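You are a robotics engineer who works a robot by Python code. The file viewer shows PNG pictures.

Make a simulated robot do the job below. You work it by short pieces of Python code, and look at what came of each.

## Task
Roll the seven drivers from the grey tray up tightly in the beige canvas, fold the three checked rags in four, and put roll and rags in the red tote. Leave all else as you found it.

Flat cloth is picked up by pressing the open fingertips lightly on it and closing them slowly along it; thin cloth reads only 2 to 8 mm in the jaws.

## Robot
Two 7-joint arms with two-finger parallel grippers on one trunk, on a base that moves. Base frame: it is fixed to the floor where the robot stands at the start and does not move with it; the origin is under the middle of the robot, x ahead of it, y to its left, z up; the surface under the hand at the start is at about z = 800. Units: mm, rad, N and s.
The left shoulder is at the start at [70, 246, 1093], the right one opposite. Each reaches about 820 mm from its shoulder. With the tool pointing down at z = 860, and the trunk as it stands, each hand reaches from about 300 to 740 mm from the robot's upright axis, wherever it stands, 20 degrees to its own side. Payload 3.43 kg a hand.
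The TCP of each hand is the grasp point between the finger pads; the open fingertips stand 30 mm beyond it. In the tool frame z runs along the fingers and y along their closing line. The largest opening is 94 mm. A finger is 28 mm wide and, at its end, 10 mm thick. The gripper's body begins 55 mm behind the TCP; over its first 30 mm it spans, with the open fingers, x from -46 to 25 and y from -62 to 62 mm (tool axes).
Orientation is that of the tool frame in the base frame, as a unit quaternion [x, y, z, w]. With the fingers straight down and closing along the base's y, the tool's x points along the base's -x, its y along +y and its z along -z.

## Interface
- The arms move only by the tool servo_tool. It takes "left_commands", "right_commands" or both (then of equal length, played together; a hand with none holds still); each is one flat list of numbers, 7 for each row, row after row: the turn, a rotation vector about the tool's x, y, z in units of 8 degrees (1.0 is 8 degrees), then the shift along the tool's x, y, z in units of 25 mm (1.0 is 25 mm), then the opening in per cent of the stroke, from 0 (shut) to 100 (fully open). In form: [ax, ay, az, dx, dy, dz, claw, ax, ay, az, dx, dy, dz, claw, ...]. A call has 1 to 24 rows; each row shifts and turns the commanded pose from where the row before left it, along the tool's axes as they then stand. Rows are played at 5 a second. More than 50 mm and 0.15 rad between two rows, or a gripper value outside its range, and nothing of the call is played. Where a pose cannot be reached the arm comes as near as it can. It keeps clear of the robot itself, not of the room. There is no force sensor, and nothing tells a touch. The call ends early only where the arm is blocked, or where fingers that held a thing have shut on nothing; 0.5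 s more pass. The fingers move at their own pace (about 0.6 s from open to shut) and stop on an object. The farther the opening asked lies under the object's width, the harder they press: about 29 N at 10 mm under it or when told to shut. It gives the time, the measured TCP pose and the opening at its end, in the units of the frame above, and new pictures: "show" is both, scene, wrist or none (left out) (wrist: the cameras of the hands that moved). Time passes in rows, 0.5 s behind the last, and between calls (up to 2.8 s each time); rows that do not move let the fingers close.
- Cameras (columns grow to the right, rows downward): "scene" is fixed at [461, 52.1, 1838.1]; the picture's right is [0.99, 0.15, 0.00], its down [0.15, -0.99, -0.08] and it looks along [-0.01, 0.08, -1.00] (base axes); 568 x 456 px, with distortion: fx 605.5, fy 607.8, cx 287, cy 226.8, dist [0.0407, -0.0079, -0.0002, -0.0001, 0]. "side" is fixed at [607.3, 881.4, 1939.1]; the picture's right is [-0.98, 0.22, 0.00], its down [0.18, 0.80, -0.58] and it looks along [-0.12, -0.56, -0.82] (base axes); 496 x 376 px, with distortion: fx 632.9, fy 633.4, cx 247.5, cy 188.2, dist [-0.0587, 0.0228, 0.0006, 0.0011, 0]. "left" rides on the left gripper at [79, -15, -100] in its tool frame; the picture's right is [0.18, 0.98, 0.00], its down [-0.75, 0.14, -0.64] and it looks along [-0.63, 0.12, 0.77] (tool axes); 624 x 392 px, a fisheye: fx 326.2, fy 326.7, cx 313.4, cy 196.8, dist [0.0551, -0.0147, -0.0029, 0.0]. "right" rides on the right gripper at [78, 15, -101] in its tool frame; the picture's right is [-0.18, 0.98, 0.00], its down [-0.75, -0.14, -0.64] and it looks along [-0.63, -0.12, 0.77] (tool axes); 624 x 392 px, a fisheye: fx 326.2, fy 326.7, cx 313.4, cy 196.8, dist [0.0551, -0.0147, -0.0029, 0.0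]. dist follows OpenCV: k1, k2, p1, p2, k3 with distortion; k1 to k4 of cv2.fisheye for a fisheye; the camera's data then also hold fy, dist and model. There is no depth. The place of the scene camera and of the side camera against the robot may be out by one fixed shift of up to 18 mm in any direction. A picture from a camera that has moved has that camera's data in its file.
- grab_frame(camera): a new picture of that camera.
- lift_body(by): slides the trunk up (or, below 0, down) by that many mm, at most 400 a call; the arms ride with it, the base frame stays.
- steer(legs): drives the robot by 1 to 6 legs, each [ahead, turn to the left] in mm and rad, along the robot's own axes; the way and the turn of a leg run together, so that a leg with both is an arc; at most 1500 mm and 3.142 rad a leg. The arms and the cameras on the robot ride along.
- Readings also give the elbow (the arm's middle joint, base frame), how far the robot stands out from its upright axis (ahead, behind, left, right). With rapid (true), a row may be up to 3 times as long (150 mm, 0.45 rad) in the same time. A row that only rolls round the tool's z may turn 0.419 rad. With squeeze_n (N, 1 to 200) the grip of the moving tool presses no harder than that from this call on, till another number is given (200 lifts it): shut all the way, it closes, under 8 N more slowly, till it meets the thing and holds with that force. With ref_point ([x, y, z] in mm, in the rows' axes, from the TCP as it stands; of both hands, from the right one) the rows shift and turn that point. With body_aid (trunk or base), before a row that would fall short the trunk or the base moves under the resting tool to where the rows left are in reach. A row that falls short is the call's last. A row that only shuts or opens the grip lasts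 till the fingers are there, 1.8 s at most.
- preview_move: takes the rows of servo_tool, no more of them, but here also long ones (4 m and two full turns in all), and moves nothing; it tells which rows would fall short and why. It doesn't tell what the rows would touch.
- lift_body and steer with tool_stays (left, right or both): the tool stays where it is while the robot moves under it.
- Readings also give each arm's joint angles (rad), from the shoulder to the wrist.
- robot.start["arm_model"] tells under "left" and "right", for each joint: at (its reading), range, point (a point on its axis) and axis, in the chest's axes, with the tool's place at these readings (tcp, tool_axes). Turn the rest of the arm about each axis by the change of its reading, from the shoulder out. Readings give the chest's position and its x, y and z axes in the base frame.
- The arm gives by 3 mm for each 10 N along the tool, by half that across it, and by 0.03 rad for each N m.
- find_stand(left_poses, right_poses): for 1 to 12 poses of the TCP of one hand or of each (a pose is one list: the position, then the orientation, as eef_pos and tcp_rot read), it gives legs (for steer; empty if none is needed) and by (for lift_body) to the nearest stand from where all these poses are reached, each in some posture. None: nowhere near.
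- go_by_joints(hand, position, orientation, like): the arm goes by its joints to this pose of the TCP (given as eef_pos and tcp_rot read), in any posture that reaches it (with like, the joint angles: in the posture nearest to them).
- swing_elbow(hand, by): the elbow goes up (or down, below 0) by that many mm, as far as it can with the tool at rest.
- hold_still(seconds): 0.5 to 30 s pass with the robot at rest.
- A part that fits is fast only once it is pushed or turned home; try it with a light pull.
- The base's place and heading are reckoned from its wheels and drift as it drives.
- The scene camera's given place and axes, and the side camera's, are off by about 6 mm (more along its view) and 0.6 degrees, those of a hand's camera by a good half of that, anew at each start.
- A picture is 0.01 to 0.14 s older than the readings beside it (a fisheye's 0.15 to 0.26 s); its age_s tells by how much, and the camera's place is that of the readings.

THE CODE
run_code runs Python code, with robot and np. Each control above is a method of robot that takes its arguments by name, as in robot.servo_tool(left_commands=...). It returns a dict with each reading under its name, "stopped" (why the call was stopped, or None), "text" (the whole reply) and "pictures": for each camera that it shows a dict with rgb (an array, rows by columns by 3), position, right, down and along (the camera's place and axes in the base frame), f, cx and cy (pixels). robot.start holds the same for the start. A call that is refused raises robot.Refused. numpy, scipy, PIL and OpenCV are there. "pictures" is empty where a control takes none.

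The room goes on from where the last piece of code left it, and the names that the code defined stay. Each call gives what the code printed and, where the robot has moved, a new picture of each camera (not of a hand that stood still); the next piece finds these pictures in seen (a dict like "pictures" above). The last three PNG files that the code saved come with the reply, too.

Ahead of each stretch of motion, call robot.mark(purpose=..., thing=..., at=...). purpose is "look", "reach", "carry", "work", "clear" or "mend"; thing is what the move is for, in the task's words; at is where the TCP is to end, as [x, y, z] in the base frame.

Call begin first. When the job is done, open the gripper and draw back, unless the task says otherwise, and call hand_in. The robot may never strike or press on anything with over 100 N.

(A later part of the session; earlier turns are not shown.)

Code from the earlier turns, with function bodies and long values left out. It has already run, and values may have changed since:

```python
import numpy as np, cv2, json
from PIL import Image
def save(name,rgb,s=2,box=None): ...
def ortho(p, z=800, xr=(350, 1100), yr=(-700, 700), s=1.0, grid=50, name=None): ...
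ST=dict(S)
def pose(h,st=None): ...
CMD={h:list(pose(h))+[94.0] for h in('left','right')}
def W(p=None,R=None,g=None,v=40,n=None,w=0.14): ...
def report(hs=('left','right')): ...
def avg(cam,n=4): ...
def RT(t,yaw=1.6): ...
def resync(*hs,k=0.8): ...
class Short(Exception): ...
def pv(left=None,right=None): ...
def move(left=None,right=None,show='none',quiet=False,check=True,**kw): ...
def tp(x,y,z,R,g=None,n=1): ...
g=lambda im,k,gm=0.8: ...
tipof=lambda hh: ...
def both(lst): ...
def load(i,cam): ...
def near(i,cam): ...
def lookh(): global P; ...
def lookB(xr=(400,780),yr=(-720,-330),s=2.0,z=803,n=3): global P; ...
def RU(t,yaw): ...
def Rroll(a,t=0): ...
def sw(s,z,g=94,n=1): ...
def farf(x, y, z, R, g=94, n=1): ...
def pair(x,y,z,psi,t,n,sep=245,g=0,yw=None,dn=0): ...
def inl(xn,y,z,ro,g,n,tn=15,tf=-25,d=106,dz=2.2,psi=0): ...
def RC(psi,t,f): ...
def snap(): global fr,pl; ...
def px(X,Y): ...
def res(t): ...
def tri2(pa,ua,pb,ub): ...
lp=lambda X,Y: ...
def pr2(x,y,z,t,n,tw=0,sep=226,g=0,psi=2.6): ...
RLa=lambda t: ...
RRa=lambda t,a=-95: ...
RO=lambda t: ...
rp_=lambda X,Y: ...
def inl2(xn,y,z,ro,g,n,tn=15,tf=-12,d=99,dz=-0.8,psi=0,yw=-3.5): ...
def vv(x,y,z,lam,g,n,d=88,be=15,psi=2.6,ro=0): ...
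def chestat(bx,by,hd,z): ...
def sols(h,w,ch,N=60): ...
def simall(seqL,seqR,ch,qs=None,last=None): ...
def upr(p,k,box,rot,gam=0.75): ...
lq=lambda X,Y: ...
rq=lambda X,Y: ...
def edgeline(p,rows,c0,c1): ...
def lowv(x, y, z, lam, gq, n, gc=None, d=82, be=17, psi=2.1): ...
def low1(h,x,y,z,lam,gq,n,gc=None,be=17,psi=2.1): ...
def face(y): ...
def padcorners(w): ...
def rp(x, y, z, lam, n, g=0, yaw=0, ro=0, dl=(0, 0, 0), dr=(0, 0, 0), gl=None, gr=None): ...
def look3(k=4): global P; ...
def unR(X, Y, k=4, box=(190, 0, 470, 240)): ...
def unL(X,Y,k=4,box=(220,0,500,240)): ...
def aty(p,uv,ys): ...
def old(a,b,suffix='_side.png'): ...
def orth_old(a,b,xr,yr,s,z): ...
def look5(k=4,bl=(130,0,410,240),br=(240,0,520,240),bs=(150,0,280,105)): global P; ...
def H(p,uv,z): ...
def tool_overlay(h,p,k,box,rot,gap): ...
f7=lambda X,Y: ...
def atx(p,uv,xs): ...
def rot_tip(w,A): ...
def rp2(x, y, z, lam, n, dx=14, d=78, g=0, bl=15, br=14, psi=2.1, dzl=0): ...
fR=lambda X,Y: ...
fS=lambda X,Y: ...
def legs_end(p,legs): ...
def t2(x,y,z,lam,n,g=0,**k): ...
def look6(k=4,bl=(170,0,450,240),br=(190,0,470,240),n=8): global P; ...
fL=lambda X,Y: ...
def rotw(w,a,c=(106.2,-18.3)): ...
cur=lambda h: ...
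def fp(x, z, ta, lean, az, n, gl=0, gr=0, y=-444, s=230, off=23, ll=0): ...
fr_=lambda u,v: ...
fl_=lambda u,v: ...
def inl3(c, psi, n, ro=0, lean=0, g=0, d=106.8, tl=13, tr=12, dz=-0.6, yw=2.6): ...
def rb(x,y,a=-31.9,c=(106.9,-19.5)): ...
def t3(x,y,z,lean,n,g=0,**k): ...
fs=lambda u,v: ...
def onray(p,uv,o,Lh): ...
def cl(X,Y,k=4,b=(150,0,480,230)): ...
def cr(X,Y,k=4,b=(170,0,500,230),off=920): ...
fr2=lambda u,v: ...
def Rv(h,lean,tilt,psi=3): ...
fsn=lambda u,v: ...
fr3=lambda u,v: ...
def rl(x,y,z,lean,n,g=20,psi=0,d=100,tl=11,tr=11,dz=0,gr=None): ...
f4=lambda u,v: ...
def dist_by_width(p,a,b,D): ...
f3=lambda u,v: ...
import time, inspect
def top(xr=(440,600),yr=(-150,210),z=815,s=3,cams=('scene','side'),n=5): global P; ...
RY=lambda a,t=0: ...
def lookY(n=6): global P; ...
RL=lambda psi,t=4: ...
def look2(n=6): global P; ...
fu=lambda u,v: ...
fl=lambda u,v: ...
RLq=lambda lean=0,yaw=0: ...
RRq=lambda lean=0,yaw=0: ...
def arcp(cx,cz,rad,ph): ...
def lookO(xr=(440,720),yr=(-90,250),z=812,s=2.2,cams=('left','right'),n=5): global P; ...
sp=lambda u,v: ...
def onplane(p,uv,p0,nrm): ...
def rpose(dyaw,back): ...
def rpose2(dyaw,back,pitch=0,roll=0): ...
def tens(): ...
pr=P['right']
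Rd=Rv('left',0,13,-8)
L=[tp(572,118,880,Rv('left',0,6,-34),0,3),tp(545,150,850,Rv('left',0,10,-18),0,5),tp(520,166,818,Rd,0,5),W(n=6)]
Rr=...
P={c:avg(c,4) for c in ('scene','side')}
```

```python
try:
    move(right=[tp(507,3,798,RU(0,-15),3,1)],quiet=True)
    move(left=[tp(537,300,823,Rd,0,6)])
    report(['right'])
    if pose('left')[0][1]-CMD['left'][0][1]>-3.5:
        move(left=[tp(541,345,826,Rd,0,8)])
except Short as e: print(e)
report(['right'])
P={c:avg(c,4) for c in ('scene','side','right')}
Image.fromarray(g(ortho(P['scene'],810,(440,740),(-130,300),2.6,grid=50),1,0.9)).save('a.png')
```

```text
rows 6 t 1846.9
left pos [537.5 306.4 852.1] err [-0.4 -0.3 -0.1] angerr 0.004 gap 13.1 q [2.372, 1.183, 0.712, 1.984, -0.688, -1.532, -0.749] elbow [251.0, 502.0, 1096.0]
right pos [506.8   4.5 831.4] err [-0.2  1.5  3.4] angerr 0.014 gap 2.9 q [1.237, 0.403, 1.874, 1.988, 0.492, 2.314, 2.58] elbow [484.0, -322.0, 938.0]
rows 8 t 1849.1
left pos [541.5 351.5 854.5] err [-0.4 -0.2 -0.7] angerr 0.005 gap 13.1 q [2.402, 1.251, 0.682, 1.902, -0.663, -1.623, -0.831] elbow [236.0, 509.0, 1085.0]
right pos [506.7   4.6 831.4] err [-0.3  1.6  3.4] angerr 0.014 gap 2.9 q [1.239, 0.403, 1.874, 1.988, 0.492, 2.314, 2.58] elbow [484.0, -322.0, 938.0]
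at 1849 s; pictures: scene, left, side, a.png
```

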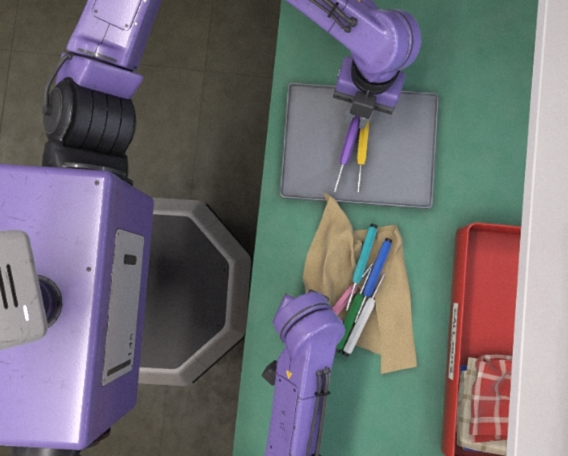

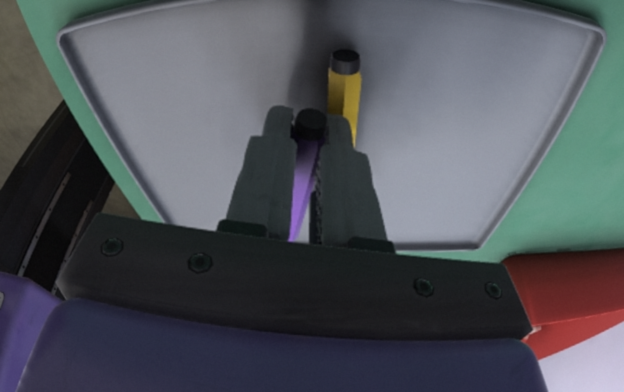

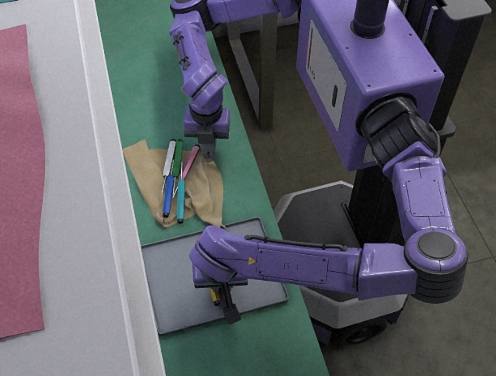

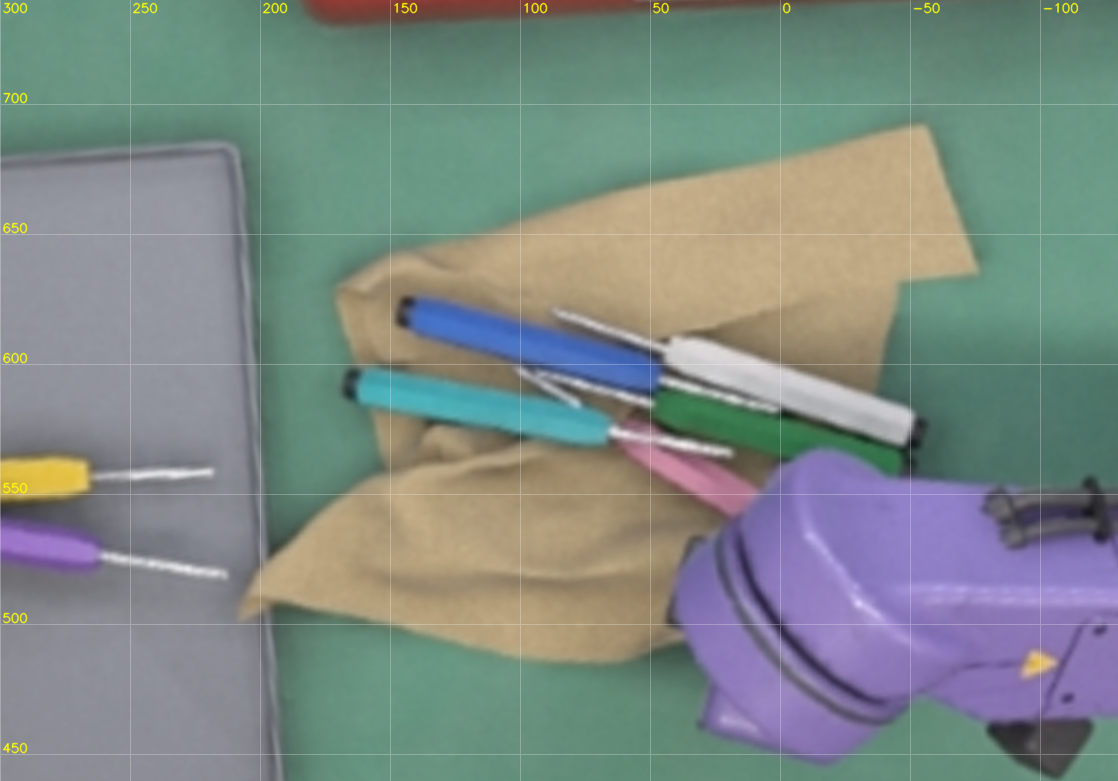

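```python
robot.mark(purpose='mend',thing='drivers, set aside to lay the canvas flat again',at=[526,359,835])
CMD['right'][0]=CMD['right'][0]+np.array([0,0,3.])
L=[tp(528,357,818,Rv('left',0,9,0),0,3),tp(526,357,805.5,Rv('left',0,6,2.5),0,4),tp(526,357,805.5,Rv('left',0,6,2.5),19,2),W(n=2),tp(526,357,808,Rv('left',0,6,2.5),23,1),tp(527,352,845,Rv('left',0,6,2),26,3),tp(570,220,860,Rv('left',0,6,-6),30,5),tp(589,146,838,Rv('left',0,6,-10),30,4)]
Rr=[tp(507,3,815,RU(0,-15),3,3),tp(520,-4,838,Rv('right',0,4,-22),14,4),tp(541,-8,838,Rv('right',0,6,-27),23,5),W(n=12)]
try:
    move(left=L,right=Rr,squeeze_n=200)
except Short as e: print(e)
resync('left','right',k=1)
look2()
Image.fromarray(np.hstack([g(ortho(P[c],811,(490,670),(-70,200),2.8,grid=20),1,0.9) for c in ('left','right')])).save('a.png')
```

```text
rows 24 t 1854.4
left pos [588.9 148.7 867.6] err [-0.6 -0.4 -0.2] angerr 0.003 gap 28.6 q [2.208, 0.614, 0.923, 1.831, -0.635, -1.381, -0.508] elbow [368.0, 398.0, 1154.0]
right pos [539.4 -10.  864.7] err [-0.2  0.8 -3.1] angerr 0.003 gap 23.8 q [1.23, 0.464, 1.998, 1.981, 0.487, 2.32, 2.679] elbow [480.0, -340.0, 941.0]
at 1854 s; pictures: scene, right, left, side, c.png, a.png
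```

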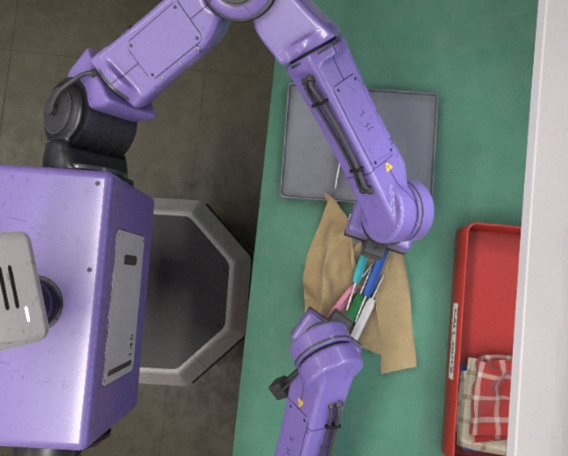

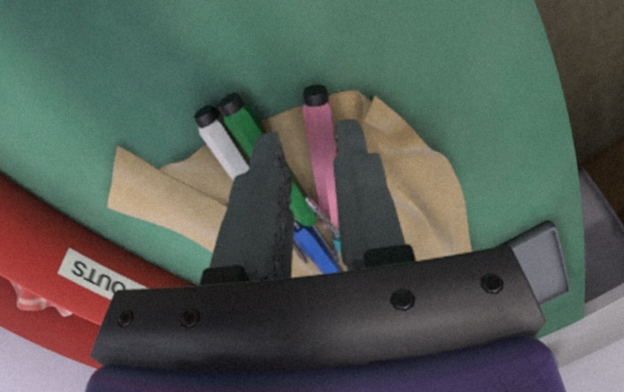

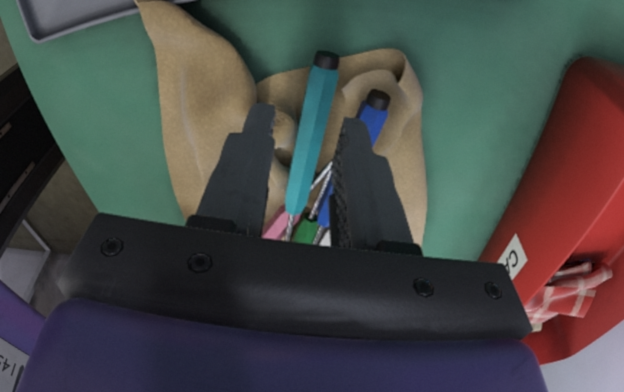

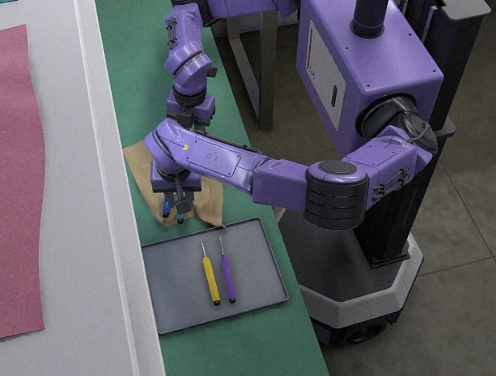

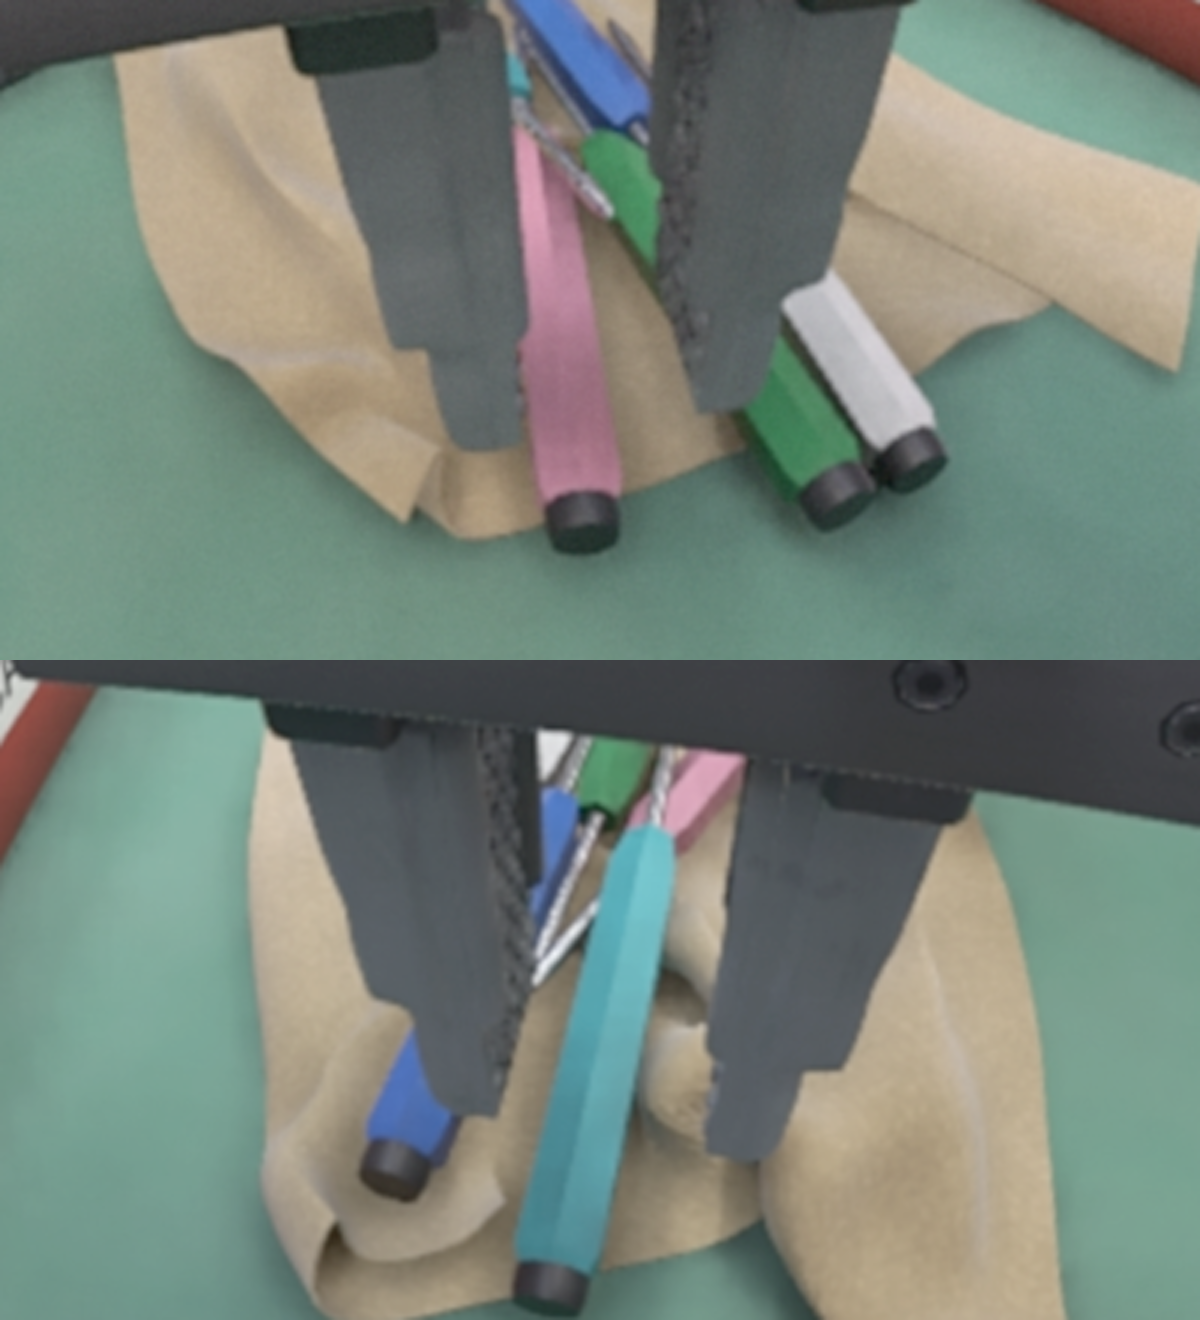

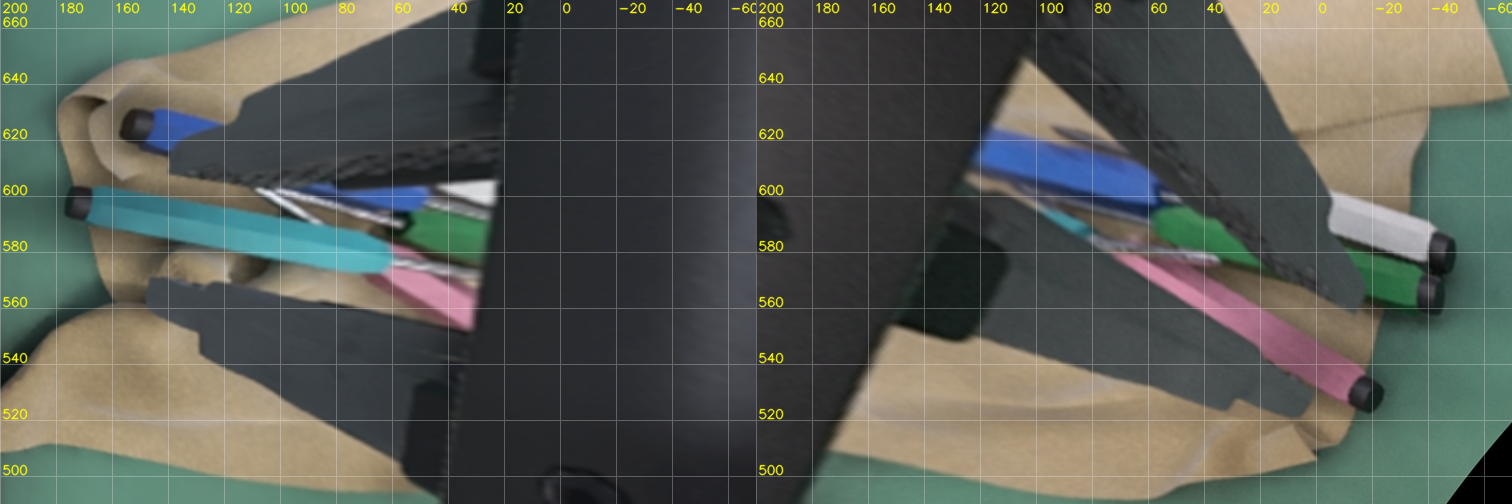

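```python
Rt=Rv('left',0,6,-10.5);Rk=Rv('right',0,6,-28)
try:
    L=[tp(593,154,826,Rt,25,2),tp(593.3,154,807.3,Rt,25,3),tp(593.3,154,807.3,Rt,0,2),W(n=4)]
    Rr=[tp(538.2,-3.3,826,Rk,24,2),tp(538.2,-3.3,805.3,Rk,24,3),tp(538.2,-3.3,805.3,Rk,0,2),W(n=4)]
    move(left=L,right=Rr,squeeze_n=20)
    assert 10<ST['left_finger_gap']<18 and 10<ST['right_finger_gap']<18
    L=[tp(593.5,156,835,Rt,0,3),tp(600,210,850,Rv('left',0,6,-6),0,3),tp(611,350,836,Rv('left',0,6,0),0,5),tp(611,357,806.8,Rv('left',0,6,0),0,4),tp(611,357,806.8,Rv('left',0,6,0),24,2),W(n=1),tp(611,355,845,Rv('left',0,6,0),28,3)]
    Rr=[W(n=2),tp(536,-7,835,Rk,0,3),tp(505,-130,842,Rv('right',0,6,-12),0,4),tp(486,-212,824,Rv('right',0,6,0),0,3),tp(485,-215,804.5,Rv('right',0,6,0),0,3),tp(485,-215,804.5,Rv('right',0,6,0),24,2),W(n=1),tp(486,-213,845,Rv('right',0,6,0),30,3)]
    move(left=L,right=Rr,squeeze_n=20)
    L=[tp(615,230,856,Rv('left',0,6,-8),28,4),tp(619,133,838,Rv('left',0,6,-14),28,4)]
    Rr=[tp(540,-110,856,Rv('right',0,6,-8),44,4),tp(577,-24,838,Rv('right',0,6,-15),48,4)]
    move(left=L,right=Rr,squeeze_n=200)
except (Short,AssertionError) as e: print('EXC',e)
resync('left','right',k=1)
P={c:avg(c,4) for c in ('scene','side','left','right')}
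Image.fromarray(np.hstack([g(ortho(P[c],811,(490,670),(-70,200),2.8,grid=20),1,0.9) for c in ('left','right')])).save('a.png')
```

```text
rows 11 t 1857.8
left pos [594.5 156.4 839.7] err [ 0.6 -0.7  2.6] angerr 0.010 gap 14.2 q [2.14, 0.623, 0.915, 1.815, -0.71, -1.337, -0.545] elbow [375.0, 401.0, 1139.0]
right pos [536.4  -6.4 835.3] err [-0.3 -0.3  0.2] angerr 0.004 gap 15.2 q [1.161, 0.461, 1.974, 1.988, 0.442, 2.269, 2.724] elbow [474.0, -340.0, 923.0]
STOPPED stopped in row 3 (left hand): the held thing left the tool; the commanded pose is now the measured one
t: 1859.3
left_eef_pos: [594.1, 159.0, 862.6]
left_tcp_rot: [0.768, 0.638, -0.039, 0.034]
left_finger_gap: 0.0
left_joint angles: [2.19, 0.632, 0.918, 1.815, -0.651, -1.386, -0.536]
left_elbow: [368.0, 403.0, 1150.0]
right_eef_pos: [535.6, -7.5, 842.2]
right_tcp_rot: [-0.513, 0.857, 0.027, 0.046]
right_finger_gap: 15.2
right_joint angles: [1.175, 0.463, 1.981, 1.993, 0.45, 2.283, 2.723]
right_elbow: [475.0, -340.0, 927.0]
left joints allow a turn about the tool's z of: [3.316, -4.538]
right joints allow a turn about the tool's z of: [0.873, -6.109]
trunk travel left (down, up): [-600.0, 240.0]
robot x, y, heading: [121.3, -19.3, 0.089]
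stands out: [550.0, 270.0, 480.0, 420.0]
chest position: [121.4, -18.6, 1020.3]
chest axes: [[0.9962, 0.0868, 0.0], [-0.0868, 0.9962, 0.0], [0.0, 0.0, 1.0]]
stopped in row 3 (left hand): the held thing left the tool; the commanded pose is now the measured one
EXC stopped
at 1859 s; pictures: scene, right, left, side, a.png
```

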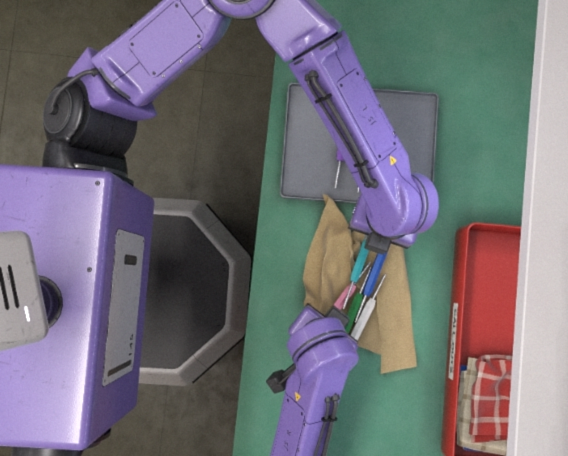

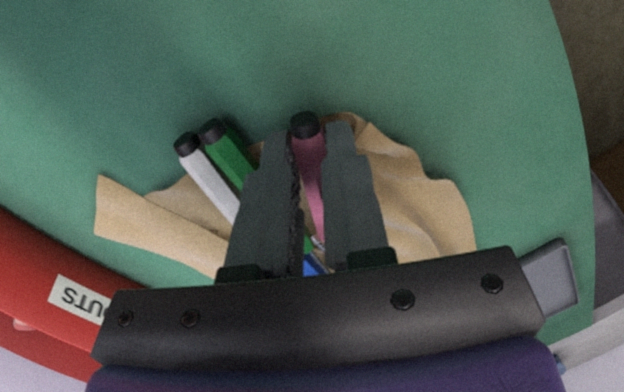

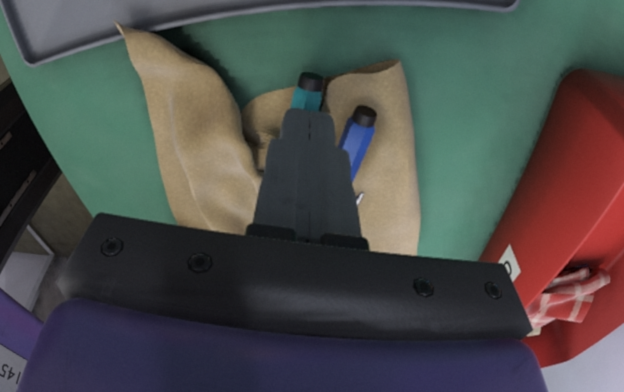

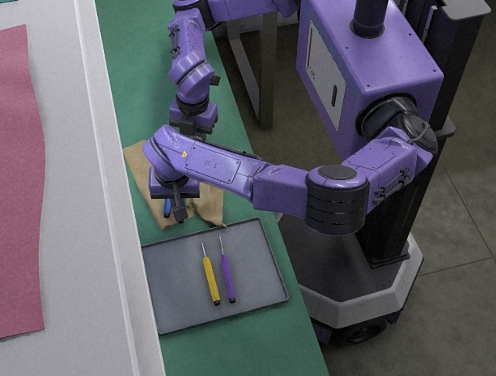

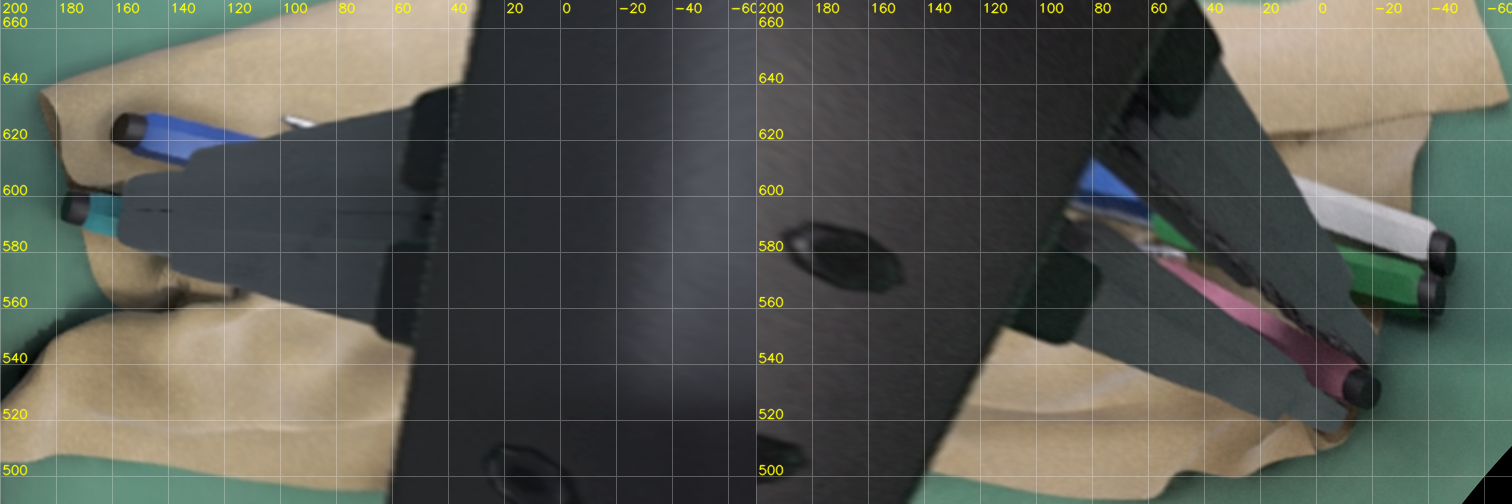

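```python
try:
    L=[tp(593,160,828,Rt,25,3),tp(593,163,814,Rt,25,2),tp(593,163,805,Rt,25,3)]
    move(left=L,squeeze_n=200)
    if tipof('left')[2]<808.2:
        move(left=[tp(593,163,806,Rt,0,2),W(n=3)],squeeze_n=25)
except (Short,AssertionError) as e: print('EXC',e)
P={c:avg(c,4) for c in ('left',)}
save('a.png',g(P['left']['rgb'],1,0.7)[::-1,::-1],4,(200,140,430,320))
```

```text
rows 8 t 1861.6
left pos [593.7 166.4 834.8] err [ 0.1  0.3 -0. ] angerr 0.003 gap 25.0 q [2.15, 0.642, 0.887, 1.826, -0.717, -1.323, -0.56] elbow [371.0, 406.0, 1139.0]
rows 5 t 1863.1
left pos [593.6 166.5 835.7] err [ 0.   0.4 -0.1] angerr 0.002 gap 15.0 q [2.154, 0.641, 0.887, 1.827, -0.716, -1.325, -0.56] elbow [371.0, 406.0, 1140.0]
at 1865 s; pictures: scene, left, side, a.png
```

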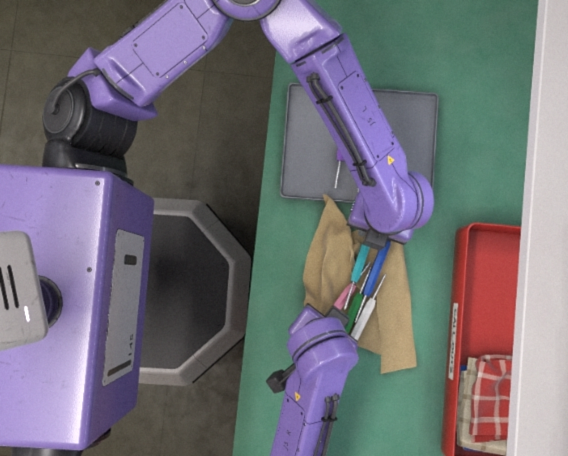

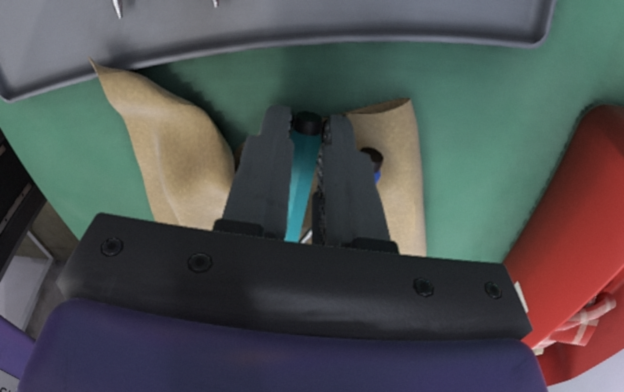

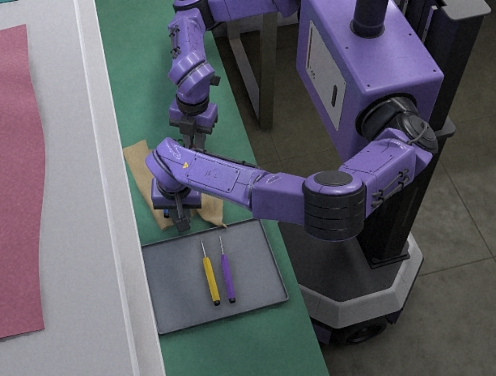

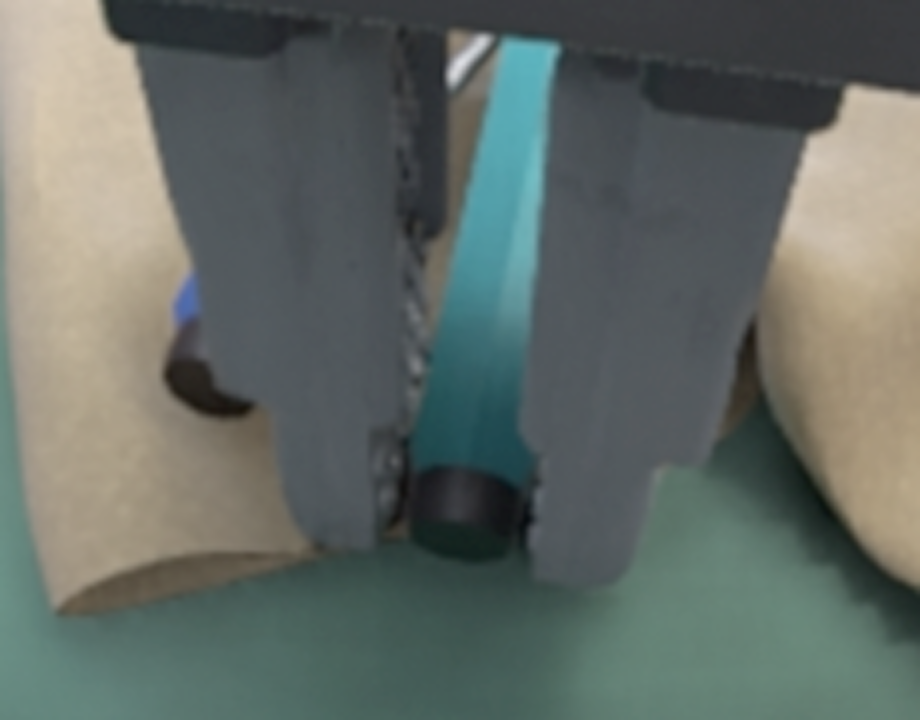

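```python
try:
    L=[tp(593.5,165,835,Rt,0,4),tp(600,215,850,Rv('left',0,6,-6),0,3),tp(611,358,838,Rv('left',0,5,0),0,5),tp(611,365,806.8,Rv('left',0,5,0),0,4),tp(611,365,806.8,Rv('left',0,5,0),24,2),W(n=1),tp(611,362,845,Rv('left',0,6,0),28,3)]
    Rr=[W(n=3),tp(534,-12,835,Rk,0,3),tp(505,-130,842,Rv('right',0,6,-12),0,4),tp(486,-212,824,Rv('right',0,6,0),0,3),tp(485,-215,804.5,Rv('right',0,6,0),0,3),tp(485,-215,804.5,Rv('right',0,6,0),24,2),W(n=1),tp(486,-213,845,Rv('right',0,6,0),30,3)]
    move(left=L,right=Rr,squeeze_n=25)
    L=[tp(615,230,856,Rv('left',0,6,-8),28,4),tp(619,133,838,Rv('left',0,6,-14),28,4)]
    Rr=[tp(540,-110,856,Rv('right',0,6,-8),44,4),tp(577,-24,838,Rv('right',0,6,-15),48,4)]
    move(left=L,right=Rr,squeeze_n=200)
except (Short,AssertionError) as e: print('EXC',e)
resync('left','right',k=1)
P={c:avg(c,4) for c in ('scene','side','left','right')}
Image.fromarray(np.hstack([g(ortho(P[c],811,(490,670),(-70,200),2.8,grid=20),1,0.9) for c in ('left','right')])).save('a.png')
print(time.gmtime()[3:5])
```

```text
rows 22 t 1873.2
left pos [610.9 365.1 875.2] err [-0.1 -0.   0.4] angerr 0.005 gap 27.5 q [2.292, 1.005, 0.759, 1.651, -0.646, -1.604, -0.745] elbow [293.0, 478.0, 1118.0]
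right pos [ 486.1 -216.2  875.2] err [ 0.1 -0.1  0.4] angerr 0.006 gap 28.5 q [1.152, 1.333, 2.164, 2.424, 1.002, 2.049, 2.04] elbow [327.0, -525.0, 998.0]
rows 8 t 1875.4
left pos [619.  136.  868.1] err [-0.8 -0.   0.3] angerr 0.005 gap 27.5 q [2.154, 0.515, 0.942, 1.676, -0.583, -1.412, -0.611] elbow [388.0, 374.0, 1151.0]
right pos [575.9 -27.  867.9] err [-0.3  0.   0.1] angerr 0.009 gap 47.5 q [1.319, 0.522, 1.941, 1.874, 0.649, 2.201, 2.428] elbow [481.0, -355.0, 965.0]
(16, 44)
at 1875 s; pictures: scene, right, left, side, a.png
```

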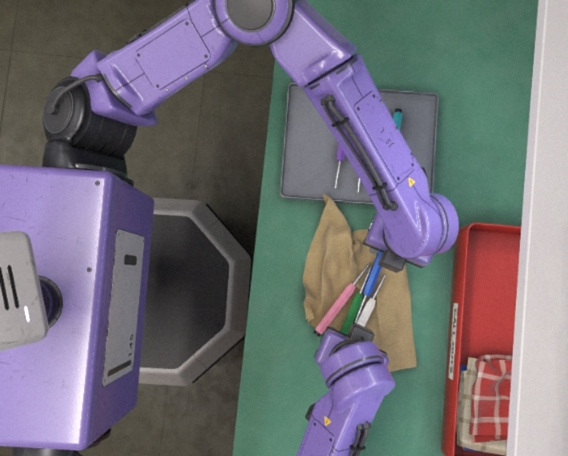

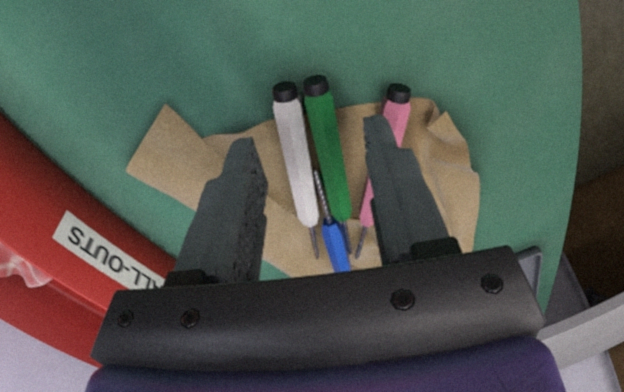

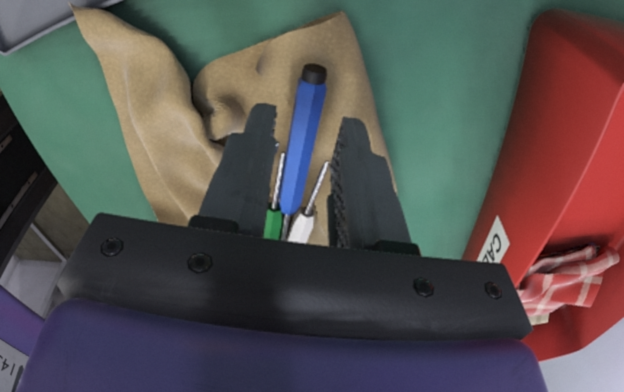

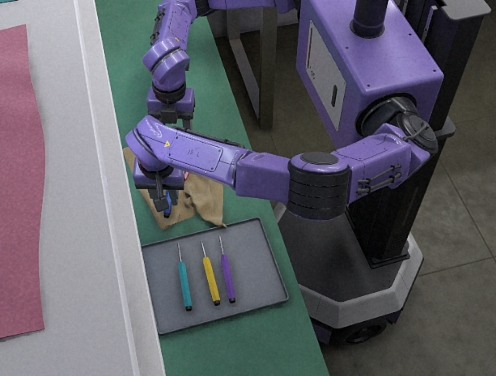

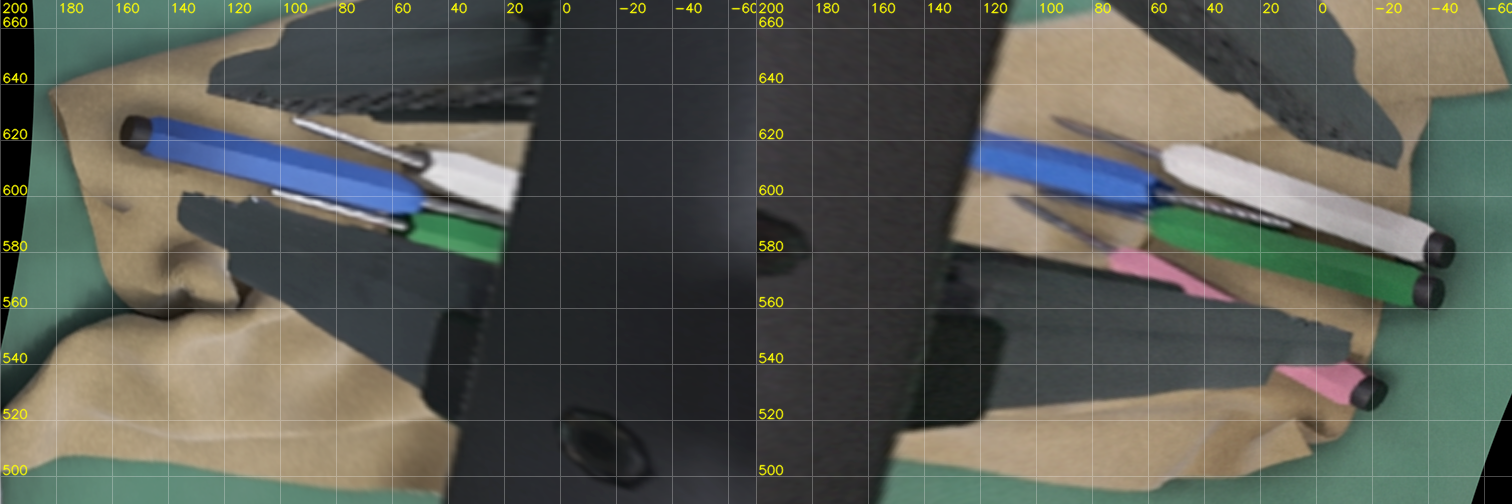

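```python
Rt=Rv('left',0,6,-13.5);Rk=Rv('right',0,6,-16)
try:
    L=[tp(617.5,132,824,Rt,26,2),tp(617.5,132,806.3,Rt,26,3),tp(617.5,132,806.3,Rt,0,2),W(n=3)]
    Rr=[tp(577.5,-21,824,Rk,44,2),tp(577.5,-21,804.3,Rk,44,3),W(n=5)]
    move(left=L,right=Rr,squeeze_n=25)
    assert 10<ST['left_finger_gap']<18
    L=[tp(618,134,836,Rt,0,4),tp(630,200,850,Rv('left',0,6,-8),0,3),tp(643,345,838,Rv('left',0,6,0),0,5),tp(643,355,806,Rv('left',0,6,0),0,4),tp(643,355,806,Rv('left',0,6,0),22,2),W(n=1),tp(643,352,845,Rv('left',0,6,0),26,3)]
    Rr=[W(n=3),tp(577.5,-21,804.3,Rk,0,2),W(n=4),tp(576,-25,835,Rk,0,3),tp(566,-140,842,Rv('right',0,6,-6),0,4),tp(560,-215,804,Rv('right',0,6,0),0,6)]
    move(left=L,right=Rr,squeeze_n=25)
    L=[tp(640,240,865,Rv('left',0,4,0),40,4),tp(612,175,850,RT(0,0),50,5)]
    Rr=[tp(560,-215,804,Rv('right',0,6,0),42,2),tp(560,-213,845,Rv('right',0,6,0),44,3),tp(545,-100,856,Rv('right',0,6,-14),34,4),tp(539,-2,836,Rv('right',0,6,-28),28,4)]
    move(left=L,right=Rr,squeeze_n=200)
except (Short,AssertionError) as e: print('EXC',e)
resync('left','right',k=1)
P={c:avg(c,4) for c in ('scene','side','left','right')}
Image.fromarray(np.hstack([g(ortho(P[c],z_,(490,700),(-70,220),2.6,grid=20),1,0.9) for c,z_ in (('left',804),('right',810))])).save('a.png')
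```

```text
rows 10 t 1878.1
left pos [618.8 135.  835.3] err [ 0.6 -0.  -0.8] angerr 0.007 gap 14.9 q [2.084, 0.518, 0.939, 1.686, -0.667, -1.34, -0.616] elbow [396.0, 376.0, 1135.0]
right pos [577.3 -23.5 834.4] err [0.7 0.5 0.3] angerr 0.005 gap 44.5 q [1.244, 0.52, 1.922, 1.876, 0.602, 2.135, 2.478] elbow [476.0, -355.0, 946.0]
rows 22 t 1883.1
left pos [644.2 355.9 873.7] err [ 1.2  0.8 -1.1] angerr 0.006 gap 26.2 q [2.187, 0.89, 0.822, 1.501, -0.599, -1.597, -0.785] elbow [325.0, 459.0, 1119.0]
right pos [ 560.4 -215.8  836.6] err [0.4 2.3 2.8] angerr 0.008 gap 27.4 q [1.161, 1.19, 2.028, 2.166, 0.89, 1.976, 1.948] elbow [361.0, -505.0, 980.0]
rows 13 t 1886.7
left pos [612.5 174.6 879.7] err [ 0.5 -0.4 -0.3] angerr 0.004 gap 51.2 q [2.267, 0.548, 0.846, 1.74, -0.599, -1.44, -0.377] elbow [369.0, 383.0, 1171.0]
right pos [537.9  -4.7 865.8] err [ 0.4  0.1 -0. ] angerr 0.007 gap 28.2 q [1.285, 0.464, 1.946, 1.974, 0.562, 2.251, 2.766] elbow [484.0, -339.0, 954.0]
at 1887 s; pictures: scene, right, left, side, a.png
```

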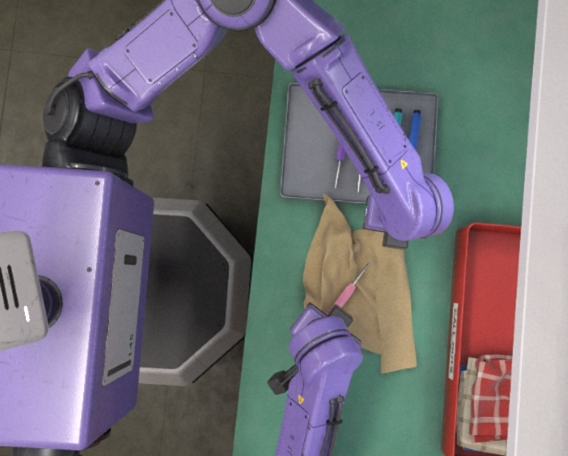

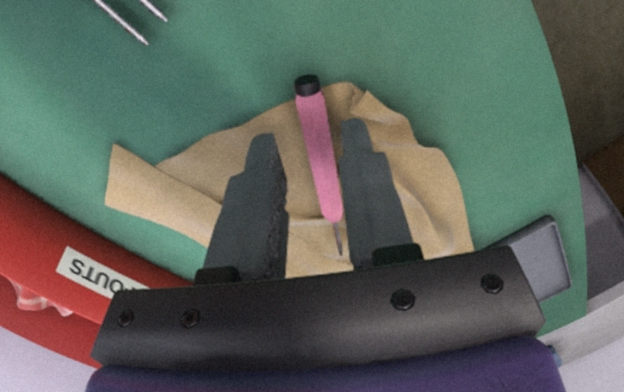

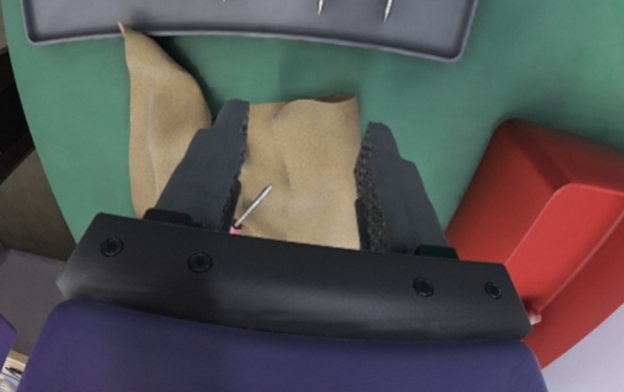

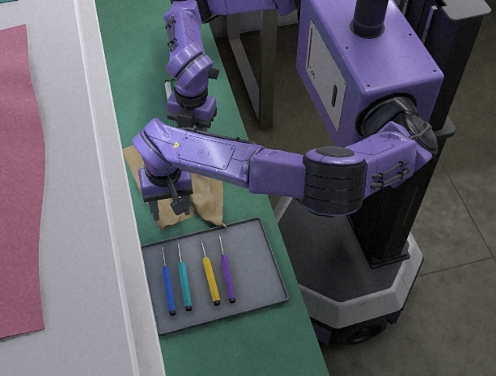

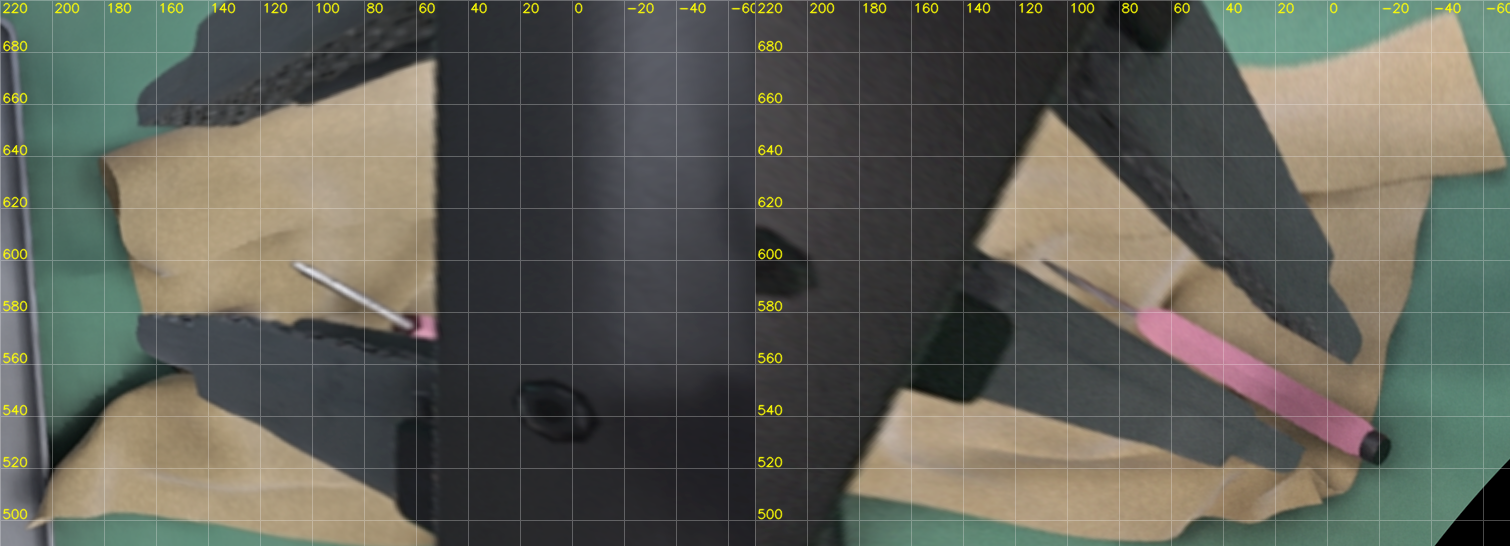

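```python
Rk=Rv('right',0,6,-28)
try:
    Rr=[tp(541.3,2.7,822,Rk,26,2),tp(541.3,2.7,804.8,Rk,26,3),tp(541.3,2.7,804.8,Rk,0,2),W(n=3)]
    move(right=Rr,squeeze_n=25)
    assert 10<ST['right_finger_gap']<18
    Rr=[tp(539,-2,835,Rk,0,3),tp(525,-130,842,Rv('right',0,6,-12),0,4),tp(519,-205,824,Rv('right',0,6,0),0,3),tp(519,-208,804.5,Rv('right',0,6,0),0,3),tp(519,-208,804.5,Rv('right',0,6,0),23,2),W(n=1),tp(519,-206,845,Rv('right',0,6,0),28,3),tp(514,-90,852,RU(0,-4),46,3),tp(512,6,832,RU(0,-6),48,4)]
    L=[W(n=14),tp(560,178,848,RT(0,0),50,6),tp(521,178,834,RT(0,0),50,6)]
    move(left=L,right=Rr,squeeze_n=25)
except (Short,AssertionError) as e: print('EXC',e)
resync('left','right',k=1)
look2()
Image.fromarray(np.hstack([g(ortho(P[c],z_,(460,660),(-70,230),2.5,grid=20),1,0.9) for c,z_ in (('left',806),('right',803))])).save('a.png')
for lean in (0,-20,-35):
    L=[tp(500,175,900,RT(0,0),0,3),tp(470,168,1000,RT(lean/2,0),0,3),tp(435,162,1085,RT(lean,0),0,3),tp(470,162,1040,RT(lean,0),0,3),tp(690,162,815,RT(0,0),0,6)]
    Rr=[tp(500,0,900,RU(0,0),0,3),tp(470,-10,1000,RU(lean/2,0),0,3),tp(435,-20,1085,RU(lean,0),0,3),tp(470,-20,1040,RU(lean,0),0,3),tp(690,-20,815,RU(0,0),0,6)]
    print(lean,pv(L,Rr)[:300])
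print(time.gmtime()[3:5])
```

```text
rows 10 t 1889.6
right pos [5.405e+02 3.000e-01 8.341e+02] err [ 0.7  0.4 -0.5] angerr 0.003 gap 15.0 q [1.222, 0.457, 1.915, 1.958, 0.527, 2.189, 2.779] elbow [480.0, -338.0, 937.0]
rows 26 t 1896.0
left pos [520.7 178.3 863.8] err [-0.3  0.3 -0.2] angerr 0.003 gap 51.2 q [2.402, 0.721, 0.787, 2.129, -0.731, -1.361, -0.208] elbow [325.0, 422.0, 1177.0]
right pos [511.6   6.2 861.3] err [-0.4  0.2 -0.7] angerr 0.001 gap 46.2 q [1.347, 0.393, 1.864, 1.955, 0.593, 2.323, 2.421] elbow [492.0, -318.0, 967.0]
0 every row is in reach
-20 every row is in reach
-35 every row is in reach
(16, 47)
at 1896 s; pictures: scene, right, left, side, c.png, a.png
```

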